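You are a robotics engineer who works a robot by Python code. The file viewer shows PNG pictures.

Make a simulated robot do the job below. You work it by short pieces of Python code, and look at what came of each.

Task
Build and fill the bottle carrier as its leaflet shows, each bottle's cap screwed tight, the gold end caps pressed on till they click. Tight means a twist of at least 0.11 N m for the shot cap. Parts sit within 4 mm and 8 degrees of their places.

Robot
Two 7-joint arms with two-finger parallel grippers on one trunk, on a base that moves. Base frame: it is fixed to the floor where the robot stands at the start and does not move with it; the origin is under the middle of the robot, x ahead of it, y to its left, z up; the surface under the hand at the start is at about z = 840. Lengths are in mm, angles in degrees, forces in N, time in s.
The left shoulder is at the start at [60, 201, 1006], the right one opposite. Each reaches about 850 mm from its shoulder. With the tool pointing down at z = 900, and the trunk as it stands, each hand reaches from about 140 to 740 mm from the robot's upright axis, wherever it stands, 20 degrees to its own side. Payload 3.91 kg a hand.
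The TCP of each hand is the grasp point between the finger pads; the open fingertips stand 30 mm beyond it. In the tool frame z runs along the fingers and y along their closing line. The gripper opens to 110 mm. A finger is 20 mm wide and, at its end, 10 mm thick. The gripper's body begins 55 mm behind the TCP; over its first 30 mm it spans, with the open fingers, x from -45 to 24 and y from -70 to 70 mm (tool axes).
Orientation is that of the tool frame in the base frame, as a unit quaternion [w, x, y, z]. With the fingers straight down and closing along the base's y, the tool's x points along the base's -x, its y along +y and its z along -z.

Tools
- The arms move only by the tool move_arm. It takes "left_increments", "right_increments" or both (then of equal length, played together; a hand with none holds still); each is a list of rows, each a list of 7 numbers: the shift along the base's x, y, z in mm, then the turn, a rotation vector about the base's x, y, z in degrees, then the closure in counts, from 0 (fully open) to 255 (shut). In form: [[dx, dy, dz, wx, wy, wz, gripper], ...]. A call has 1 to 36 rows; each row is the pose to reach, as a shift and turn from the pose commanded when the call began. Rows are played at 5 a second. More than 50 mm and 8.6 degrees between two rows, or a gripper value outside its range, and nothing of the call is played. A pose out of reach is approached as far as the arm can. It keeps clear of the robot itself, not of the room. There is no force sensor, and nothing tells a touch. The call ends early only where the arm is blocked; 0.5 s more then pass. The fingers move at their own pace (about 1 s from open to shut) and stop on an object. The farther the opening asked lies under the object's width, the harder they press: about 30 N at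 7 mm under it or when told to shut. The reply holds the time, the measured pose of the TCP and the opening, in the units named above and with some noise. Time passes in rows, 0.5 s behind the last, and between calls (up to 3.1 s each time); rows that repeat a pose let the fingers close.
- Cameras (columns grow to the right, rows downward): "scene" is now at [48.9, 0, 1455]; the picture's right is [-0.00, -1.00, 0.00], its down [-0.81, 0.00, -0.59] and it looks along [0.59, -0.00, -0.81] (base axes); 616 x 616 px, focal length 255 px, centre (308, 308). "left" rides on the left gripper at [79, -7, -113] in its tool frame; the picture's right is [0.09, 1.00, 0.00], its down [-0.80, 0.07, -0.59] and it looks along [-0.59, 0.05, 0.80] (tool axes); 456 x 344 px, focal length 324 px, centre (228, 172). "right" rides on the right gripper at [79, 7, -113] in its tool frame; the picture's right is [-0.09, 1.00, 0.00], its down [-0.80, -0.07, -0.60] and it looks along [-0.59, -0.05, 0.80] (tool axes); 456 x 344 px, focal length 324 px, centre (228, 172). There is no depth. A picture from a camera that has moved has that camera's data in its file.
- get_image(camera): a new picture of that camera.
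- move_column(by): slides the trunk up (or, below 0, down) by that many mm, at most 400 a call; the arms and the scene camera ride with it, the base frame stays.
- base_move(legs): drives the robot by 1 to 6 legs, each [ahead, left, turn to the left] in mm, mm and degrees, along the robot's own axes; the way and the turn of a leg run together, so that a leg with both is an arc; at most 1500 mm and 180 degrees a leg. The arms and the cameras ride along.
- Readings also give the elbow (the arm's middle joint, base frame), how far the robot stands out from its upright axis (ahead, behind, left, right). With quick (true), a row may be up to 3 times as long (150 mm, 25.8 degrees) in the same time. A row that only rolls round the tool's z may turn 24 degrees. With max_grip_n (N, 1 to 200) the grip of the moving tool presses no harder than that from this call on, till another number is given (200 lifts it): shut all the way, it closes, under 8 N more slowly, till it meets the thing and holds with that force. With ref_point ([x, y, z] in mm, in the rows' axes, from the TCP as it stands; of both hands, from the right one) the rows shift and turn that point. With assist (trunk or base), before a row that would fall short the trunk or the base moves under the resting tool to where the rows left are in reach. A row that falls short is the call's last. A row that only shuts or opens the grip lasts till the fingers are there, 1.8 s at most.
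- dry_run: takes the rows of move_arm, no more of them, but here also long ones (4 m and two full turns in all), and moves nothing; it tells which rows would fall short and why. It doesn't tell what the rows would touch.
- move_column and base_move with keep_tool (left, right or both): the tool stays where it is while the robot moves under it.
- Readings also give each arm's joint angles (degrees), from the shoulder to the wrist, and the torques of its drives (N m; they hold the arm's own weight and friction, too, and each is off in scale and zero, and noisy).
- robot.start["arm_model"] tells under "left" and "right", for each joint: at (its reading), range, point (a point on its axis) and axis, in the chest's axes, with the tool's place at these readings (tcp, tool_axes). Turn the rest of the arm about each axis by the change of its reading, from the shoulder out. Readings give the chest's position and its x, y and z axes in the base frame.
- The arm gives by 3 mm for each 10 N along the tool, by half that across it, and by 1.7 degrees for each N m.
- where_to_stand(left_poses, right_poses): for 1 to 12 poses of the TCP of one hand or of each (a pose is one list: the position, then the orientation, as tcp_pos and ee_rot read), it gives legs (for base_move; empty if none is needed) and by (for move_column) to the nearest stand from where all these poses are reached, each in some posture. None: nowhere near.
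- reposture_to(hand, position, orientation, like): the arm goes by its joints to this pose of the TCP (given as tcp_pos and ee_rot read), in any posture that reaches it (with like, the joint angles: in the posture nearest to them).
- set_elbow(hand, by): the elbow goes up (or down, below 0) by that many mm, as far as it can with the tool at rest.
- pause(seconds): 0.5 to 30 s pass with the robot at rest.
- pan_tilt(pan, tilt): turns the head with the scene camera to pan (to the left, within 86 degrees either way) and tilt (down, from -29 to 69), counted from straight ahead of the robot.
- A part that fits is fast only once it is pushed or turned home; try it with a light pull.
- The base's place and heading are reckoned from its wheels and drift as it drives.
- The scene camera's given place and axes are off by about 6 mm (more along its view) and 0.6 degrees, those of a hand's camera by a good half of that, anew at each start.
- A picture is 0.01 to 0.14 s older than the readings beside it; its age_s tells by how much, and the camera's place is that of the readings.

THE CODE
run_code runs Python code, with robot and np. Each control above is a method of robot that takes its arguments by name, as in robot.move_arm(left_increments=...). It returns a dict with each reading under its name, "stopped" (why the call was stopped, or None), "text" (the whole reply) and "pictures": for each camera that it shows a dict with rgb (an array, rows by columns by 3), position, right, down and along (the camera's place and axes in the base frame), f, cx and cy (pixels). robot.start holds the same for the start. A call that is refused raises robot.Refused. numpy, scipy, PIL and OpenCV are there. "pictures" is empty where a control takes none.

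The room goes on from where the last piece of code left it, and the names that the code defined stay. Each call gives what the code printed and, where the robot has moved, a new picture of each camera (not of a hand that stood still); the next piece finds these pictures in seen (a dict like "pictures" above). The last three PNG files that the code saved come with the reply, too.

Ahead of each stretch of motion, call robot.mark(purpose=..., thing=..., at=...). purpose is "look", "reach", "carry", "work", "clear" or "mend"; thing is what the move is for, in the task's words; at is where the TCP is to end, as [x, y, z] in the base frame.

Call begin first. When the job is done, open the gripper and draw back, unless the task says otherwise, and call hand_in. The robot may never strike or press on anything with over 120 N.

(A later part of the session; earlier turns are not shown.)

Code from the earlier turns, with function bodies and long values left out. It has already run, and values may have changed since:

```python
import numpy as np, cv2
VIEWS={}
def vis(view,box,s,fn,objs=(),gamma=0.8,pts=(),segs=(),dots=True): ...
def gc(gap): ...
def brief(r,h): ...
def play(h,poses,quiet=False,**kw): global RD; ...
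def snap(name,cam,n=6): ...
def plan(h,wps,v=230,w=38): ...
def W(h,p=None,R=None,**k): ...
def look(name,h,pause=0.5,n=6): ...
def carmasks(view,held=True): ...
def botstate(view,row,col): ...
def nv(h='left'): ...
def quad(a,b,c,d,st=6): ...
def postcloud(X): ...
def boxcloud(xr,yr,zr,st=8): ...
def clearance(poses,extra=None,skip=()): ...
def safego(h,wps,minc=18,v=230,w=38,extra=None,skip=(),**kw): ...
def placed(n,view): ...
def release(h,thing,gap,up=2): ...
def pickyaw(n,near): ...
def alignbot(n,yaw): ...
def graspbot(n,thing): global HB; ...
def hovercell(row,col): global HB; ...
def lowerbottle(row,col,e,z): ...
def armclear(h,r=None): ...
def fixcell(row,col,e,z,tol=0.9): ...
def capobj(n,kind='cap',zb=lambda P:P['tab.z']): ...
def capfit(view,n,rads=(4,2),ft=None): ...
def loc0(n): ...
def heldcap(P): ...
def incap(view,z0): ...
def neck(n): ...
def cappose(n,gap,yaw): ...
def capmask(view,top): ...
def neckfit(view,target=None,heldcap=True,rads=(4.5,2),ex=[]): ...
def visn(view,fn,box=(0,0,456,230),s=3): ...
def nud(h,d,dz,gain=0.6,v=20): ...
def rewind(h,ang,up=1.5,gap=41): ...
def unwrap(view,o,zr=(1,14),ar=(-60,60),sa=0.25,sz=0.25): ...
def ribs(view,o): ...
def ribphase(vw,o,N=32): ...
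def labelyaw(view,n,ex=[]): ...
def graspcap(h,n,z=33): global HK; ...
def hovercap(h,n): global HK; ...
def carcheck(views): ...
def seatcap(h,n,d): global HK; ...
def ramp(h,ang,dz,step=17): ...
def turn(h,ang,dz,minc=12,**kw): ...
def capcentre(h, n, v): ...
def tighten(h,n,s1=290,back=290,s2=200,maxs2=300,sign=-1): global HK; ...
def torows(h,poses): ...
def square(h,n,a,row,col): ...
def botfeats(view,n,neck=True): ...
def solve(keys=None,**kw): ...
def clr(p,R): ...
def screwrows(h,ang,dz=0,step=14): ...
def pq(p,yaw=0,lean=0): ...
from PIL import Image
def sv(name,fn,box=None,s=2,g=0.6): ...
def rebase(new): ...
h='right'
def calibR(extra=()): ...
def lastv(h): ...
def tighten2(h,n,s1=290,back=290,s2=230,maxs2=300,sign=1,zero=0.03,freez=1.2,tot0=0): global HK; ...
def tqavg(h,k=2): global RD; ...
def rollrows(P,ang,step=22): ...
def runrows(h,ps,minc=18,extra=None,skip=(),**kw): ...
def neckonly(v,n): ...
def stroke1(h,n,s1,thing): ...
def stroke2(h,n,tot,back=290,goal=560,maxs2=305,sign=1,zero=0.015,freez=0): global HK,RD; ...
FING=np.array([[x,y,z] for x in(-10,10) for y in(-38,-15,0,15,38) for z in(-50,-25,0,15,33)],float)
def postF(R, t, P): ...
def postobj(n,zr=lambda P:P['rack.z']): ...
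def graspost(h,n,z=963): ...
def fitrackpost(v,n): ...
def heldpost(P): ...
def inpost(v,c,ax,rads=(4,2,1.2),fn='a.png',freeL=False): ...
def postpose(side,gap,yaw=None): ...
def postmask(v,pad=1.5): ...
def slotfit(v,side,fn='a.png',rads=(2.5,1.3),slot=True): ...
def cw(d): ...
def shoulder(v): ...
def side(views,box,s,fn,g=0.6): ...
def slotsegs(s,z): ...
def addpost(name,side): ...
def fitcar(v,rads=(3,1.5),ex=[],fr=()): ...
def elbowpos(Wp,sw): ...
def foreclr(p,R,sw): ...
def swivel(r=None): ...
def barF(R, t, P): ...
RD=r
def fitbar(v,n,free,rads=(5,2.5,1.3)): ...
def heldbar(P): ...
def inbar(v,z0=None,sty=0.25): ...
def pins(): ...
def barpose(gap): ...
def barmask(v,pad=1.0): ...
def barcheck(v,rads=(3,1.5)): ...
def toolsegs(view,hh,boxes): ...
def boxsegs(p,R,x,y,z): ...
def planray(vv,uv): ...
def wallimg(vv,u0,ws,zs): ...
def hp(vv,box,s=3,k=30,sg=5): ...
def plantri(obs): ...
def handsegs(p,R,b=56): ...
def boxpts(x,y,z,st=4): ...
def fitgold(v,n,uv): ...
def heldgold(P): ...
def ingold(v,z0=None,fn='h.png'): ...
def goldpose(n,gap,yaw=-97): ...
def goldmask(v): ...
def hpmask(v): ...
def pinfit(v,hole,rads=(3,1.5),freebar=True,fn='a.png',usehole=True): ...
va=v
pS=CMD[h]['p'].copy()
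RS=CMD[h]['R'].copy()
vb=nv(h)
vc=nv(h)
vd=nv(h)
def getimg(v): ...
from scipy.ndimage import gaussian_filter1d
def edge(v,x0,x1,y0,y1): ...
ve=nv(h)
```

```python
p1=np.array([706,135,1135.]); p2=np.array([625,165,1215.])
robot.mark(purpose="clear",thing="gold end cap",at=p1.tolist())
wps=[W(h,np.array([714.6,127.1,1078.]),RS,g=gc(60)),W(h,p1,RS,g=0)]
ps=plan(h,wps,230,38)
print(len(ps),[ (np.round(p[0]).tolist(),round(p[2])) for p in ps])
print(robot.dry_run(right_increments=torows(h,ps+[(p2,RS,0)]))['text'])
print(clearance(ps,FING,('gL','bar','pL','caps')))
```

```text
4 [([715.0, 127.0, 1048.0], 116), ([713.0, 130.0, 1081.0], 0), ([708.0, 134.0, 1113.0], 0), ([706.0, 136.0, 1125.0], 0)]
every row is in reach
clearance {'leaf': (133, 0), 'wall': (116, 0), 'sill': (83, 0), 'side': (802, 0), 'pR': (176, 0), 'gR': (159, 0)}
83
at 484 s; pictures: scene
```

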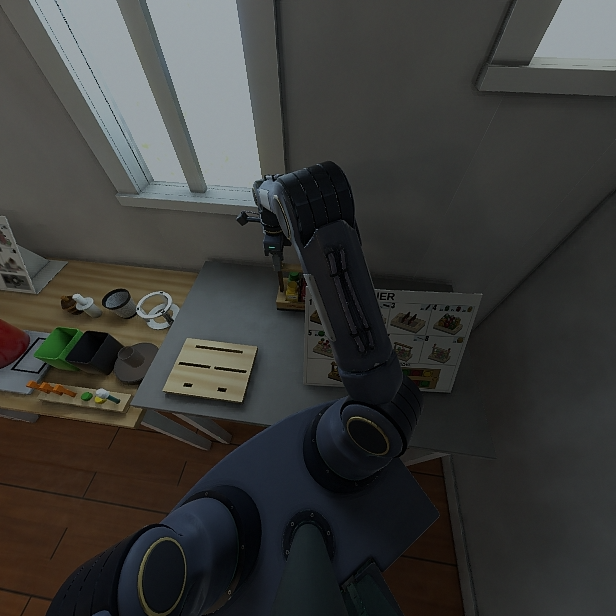

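```python
p1=np.array([675,108,1200.])
robot.mark(purpose="clear",thing="gold end cap",at=p1.tolist())
wps=[dict(p=np.array([714.6,127.1,1090.]),R=RS,g=0),dict(p=p1,R=RS,g=0)]
ps=plan(h,wps,230,38)
print(len(ps),[ (np.round(p[0]).tolist(),round(p[2])) for p in ps])
safego(h,wps,extra=FING,skip=('gL','bar','pL','caps'))
vf=nv(h); look(vf,h,0.5)
vis(vf,(90,0,340,230),5,'a.png',gamma=0.7,dots=False)
```

```text
6 [([715.0, 127.0, 1049.0], 0), ([715.0, 127.0, 1084.0], 0), ([704.0, 122.0, 1120.0], 0), ([691.0, 116.0, 1156.0], 0), ([679.0, 110.0, 1188.0], 0), ([675.0, 108.0, 1200.0], 0)]
clearance {'leaf': (127, 4), 'wall': (116, 1), 'sill': (83, 0), 'side': (776, 5), 'pR': (176, 0), 'gR': (159, 0)}
t=486.0 right p=[676.5, 106.7, 1201.6] err=[1.5, -1.3, 1.6] rerr=[0.1, -0.2, -0.3] gap=109.7 elbow=[384.7, -11.0, 1426.0]
   q=[-28.5, 31.7, -41.8, 66.1, 0.8, 85.8, 118.8] tq=[-4.46, -9.1, -0.25, -6.71, 0.04, 0.0, 0.0] stopped=None
at 486 s; pictures: scene, right, a.png
```

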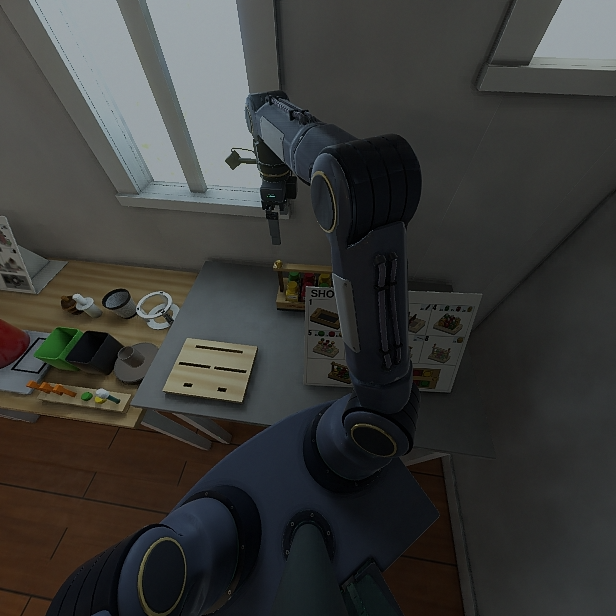

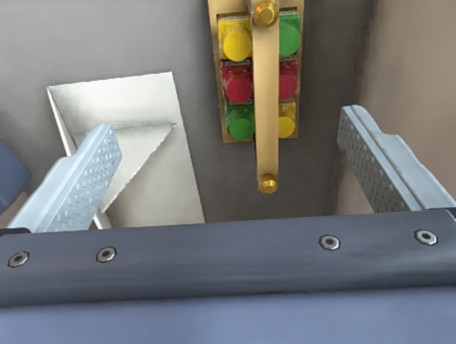

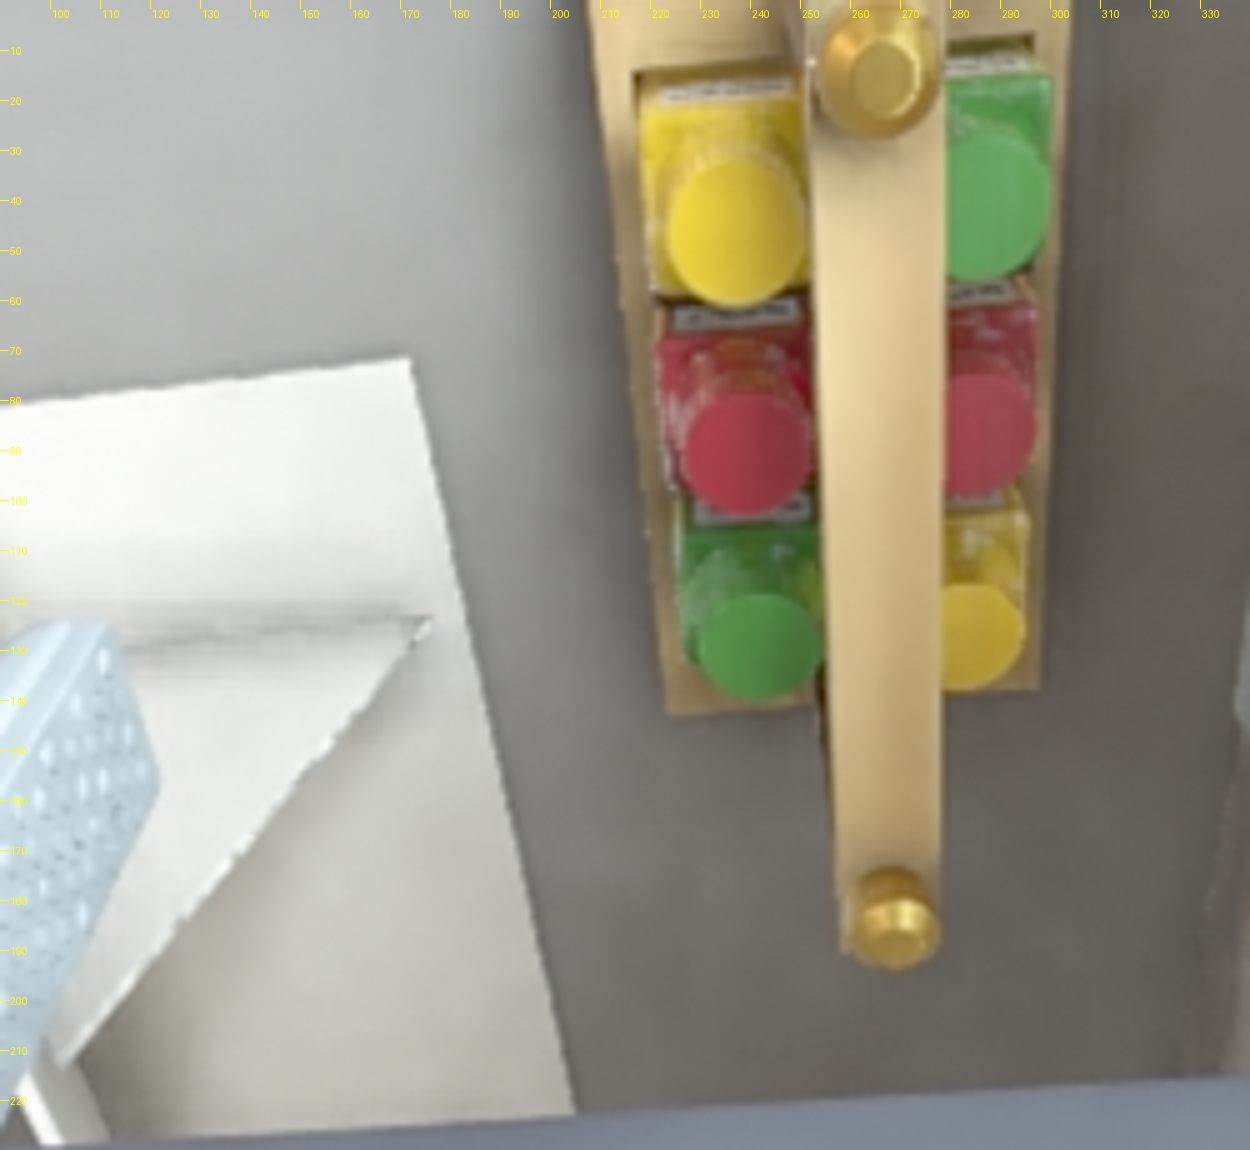

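```python
print([k for k in VIEWS if VIEWS[k]['cam']=='scene'][:40])
# averaged scene picture for a sharp last check
ims=[robot.get_image(camera='scene')['pictures']['scene']['rgb'].astype(float) for _ in range(6)]
m=np.mean(ims,0)
def crop(m,box,s,g=0.6):
    a=(255*(np.clip(m[box[1]:box[3],box[0]:box[2]]/255,0,1)**g)).astype(np.uint8)
    return Image.fromarray(a).resize(((box[2]-box[0])*s,(box[3]-box[1])*s),Image.BICUBIC)
crop(m,(150,230,500,420),4).save('a.png')
vis(vf,(180,0,330,200),6,'b.png',['car','hp'],gamma=0.7,dots=False)
im0=robot.start['pictures']['scene']['rgb'].astype(float)
crop(im0,(0,0,616,616),2).save('c.png')
```

```text
['S0', 'S1', 'S2', 'S3', 'S9', 'S11', 'S14', 'S16', 'S22', 'S30', 'S101', 'S102', 'S155', 'S156', 'S158', 'S159']
at 486 s; pictures: a.png, b.png, c.png
```

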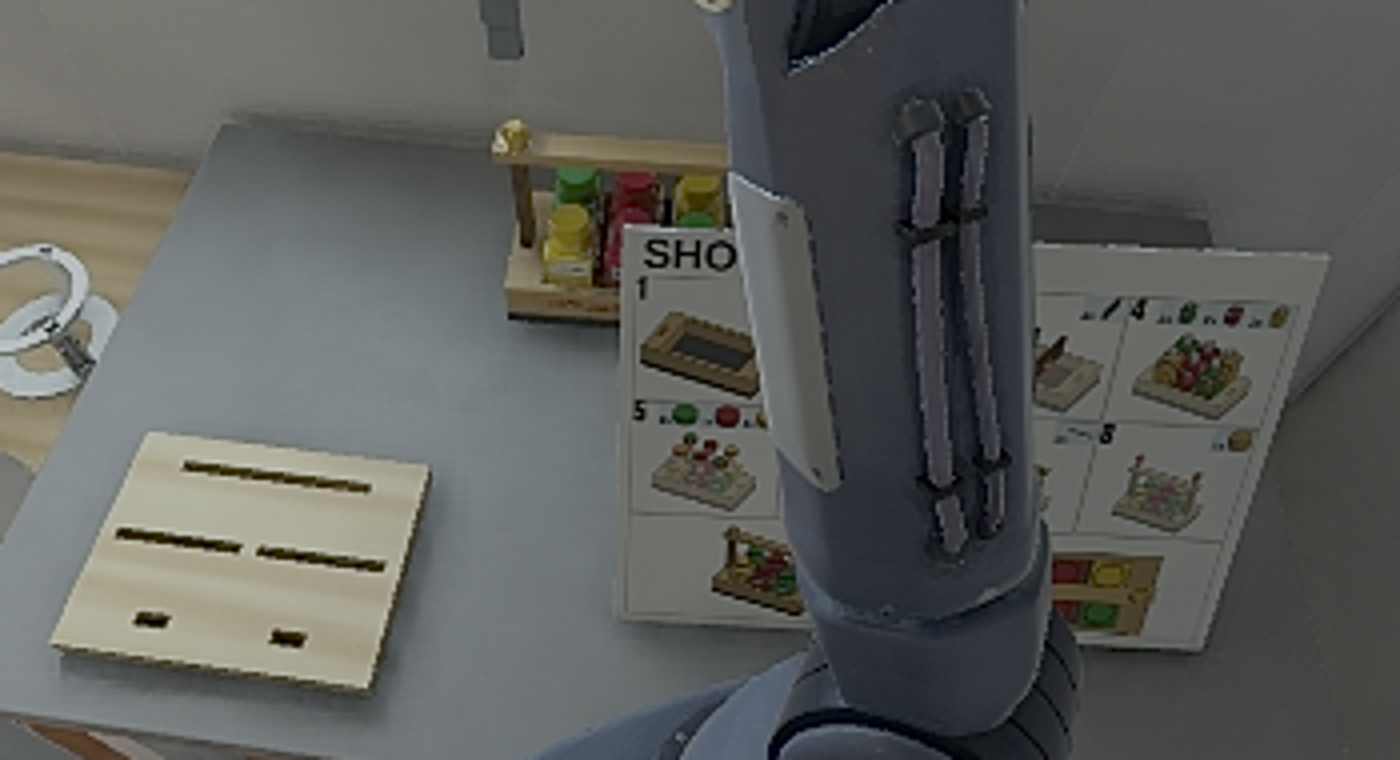

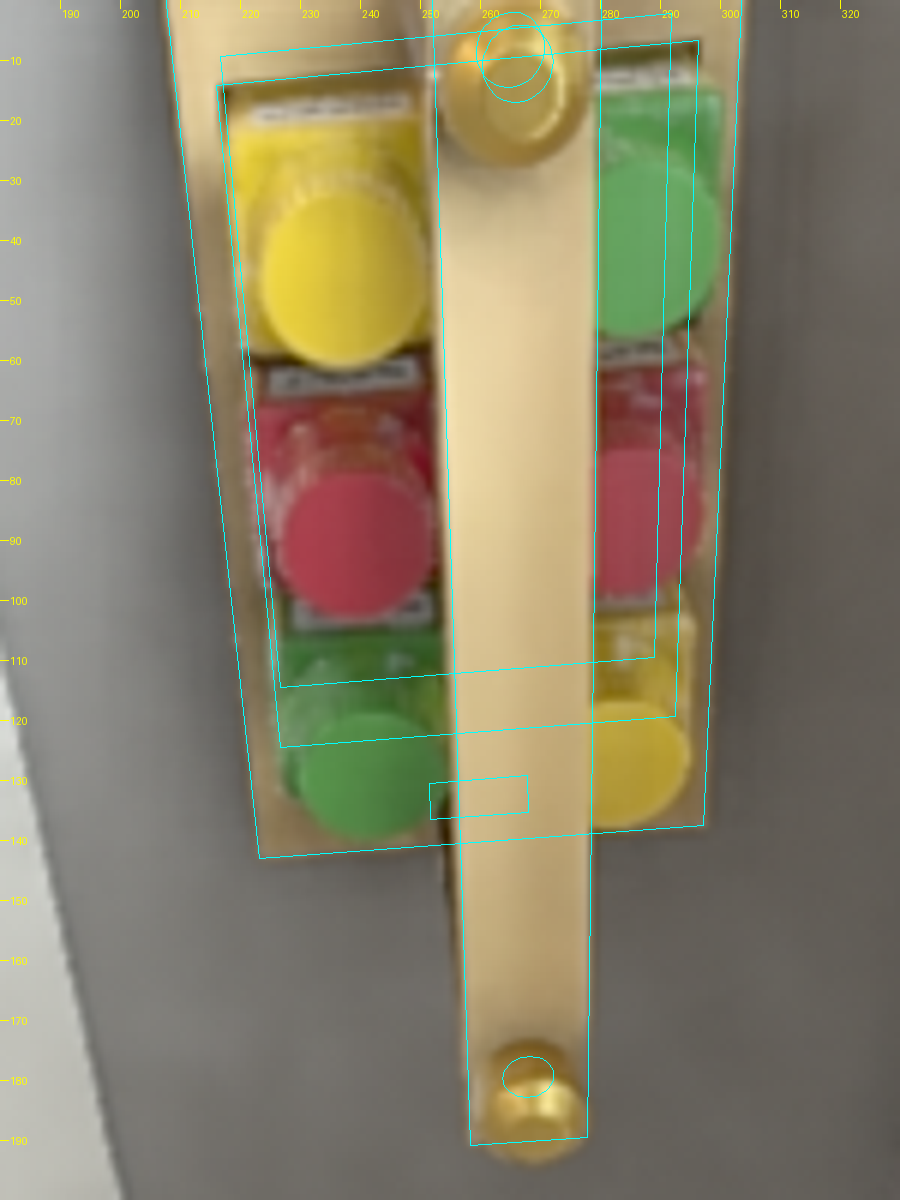

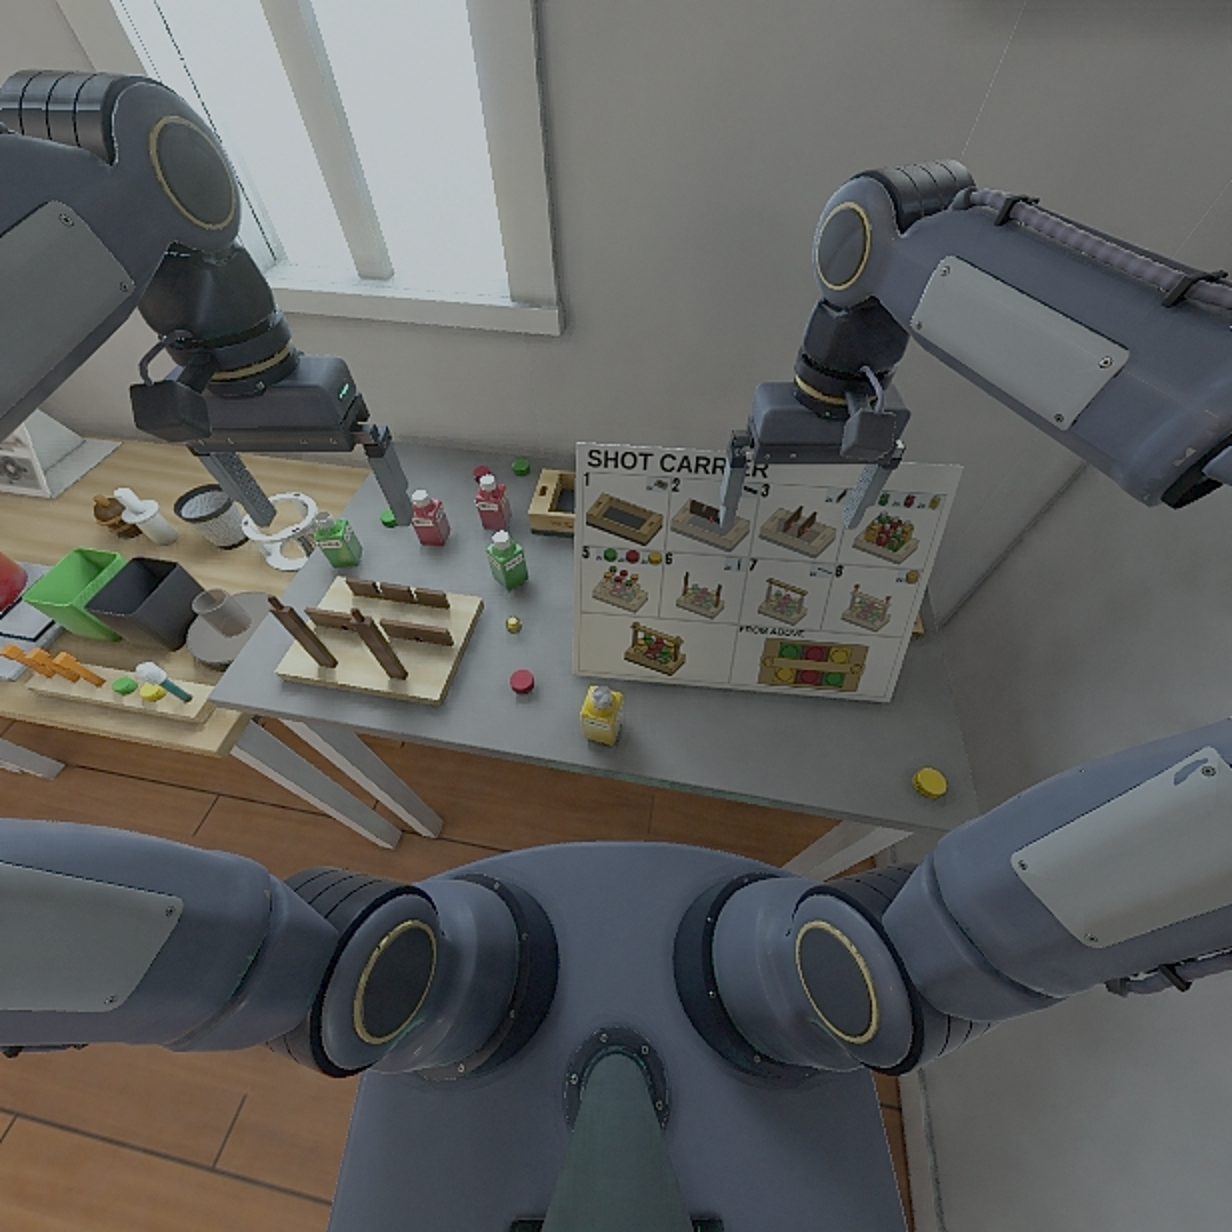

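Request:
hand_in()

```text
Handed in.
```

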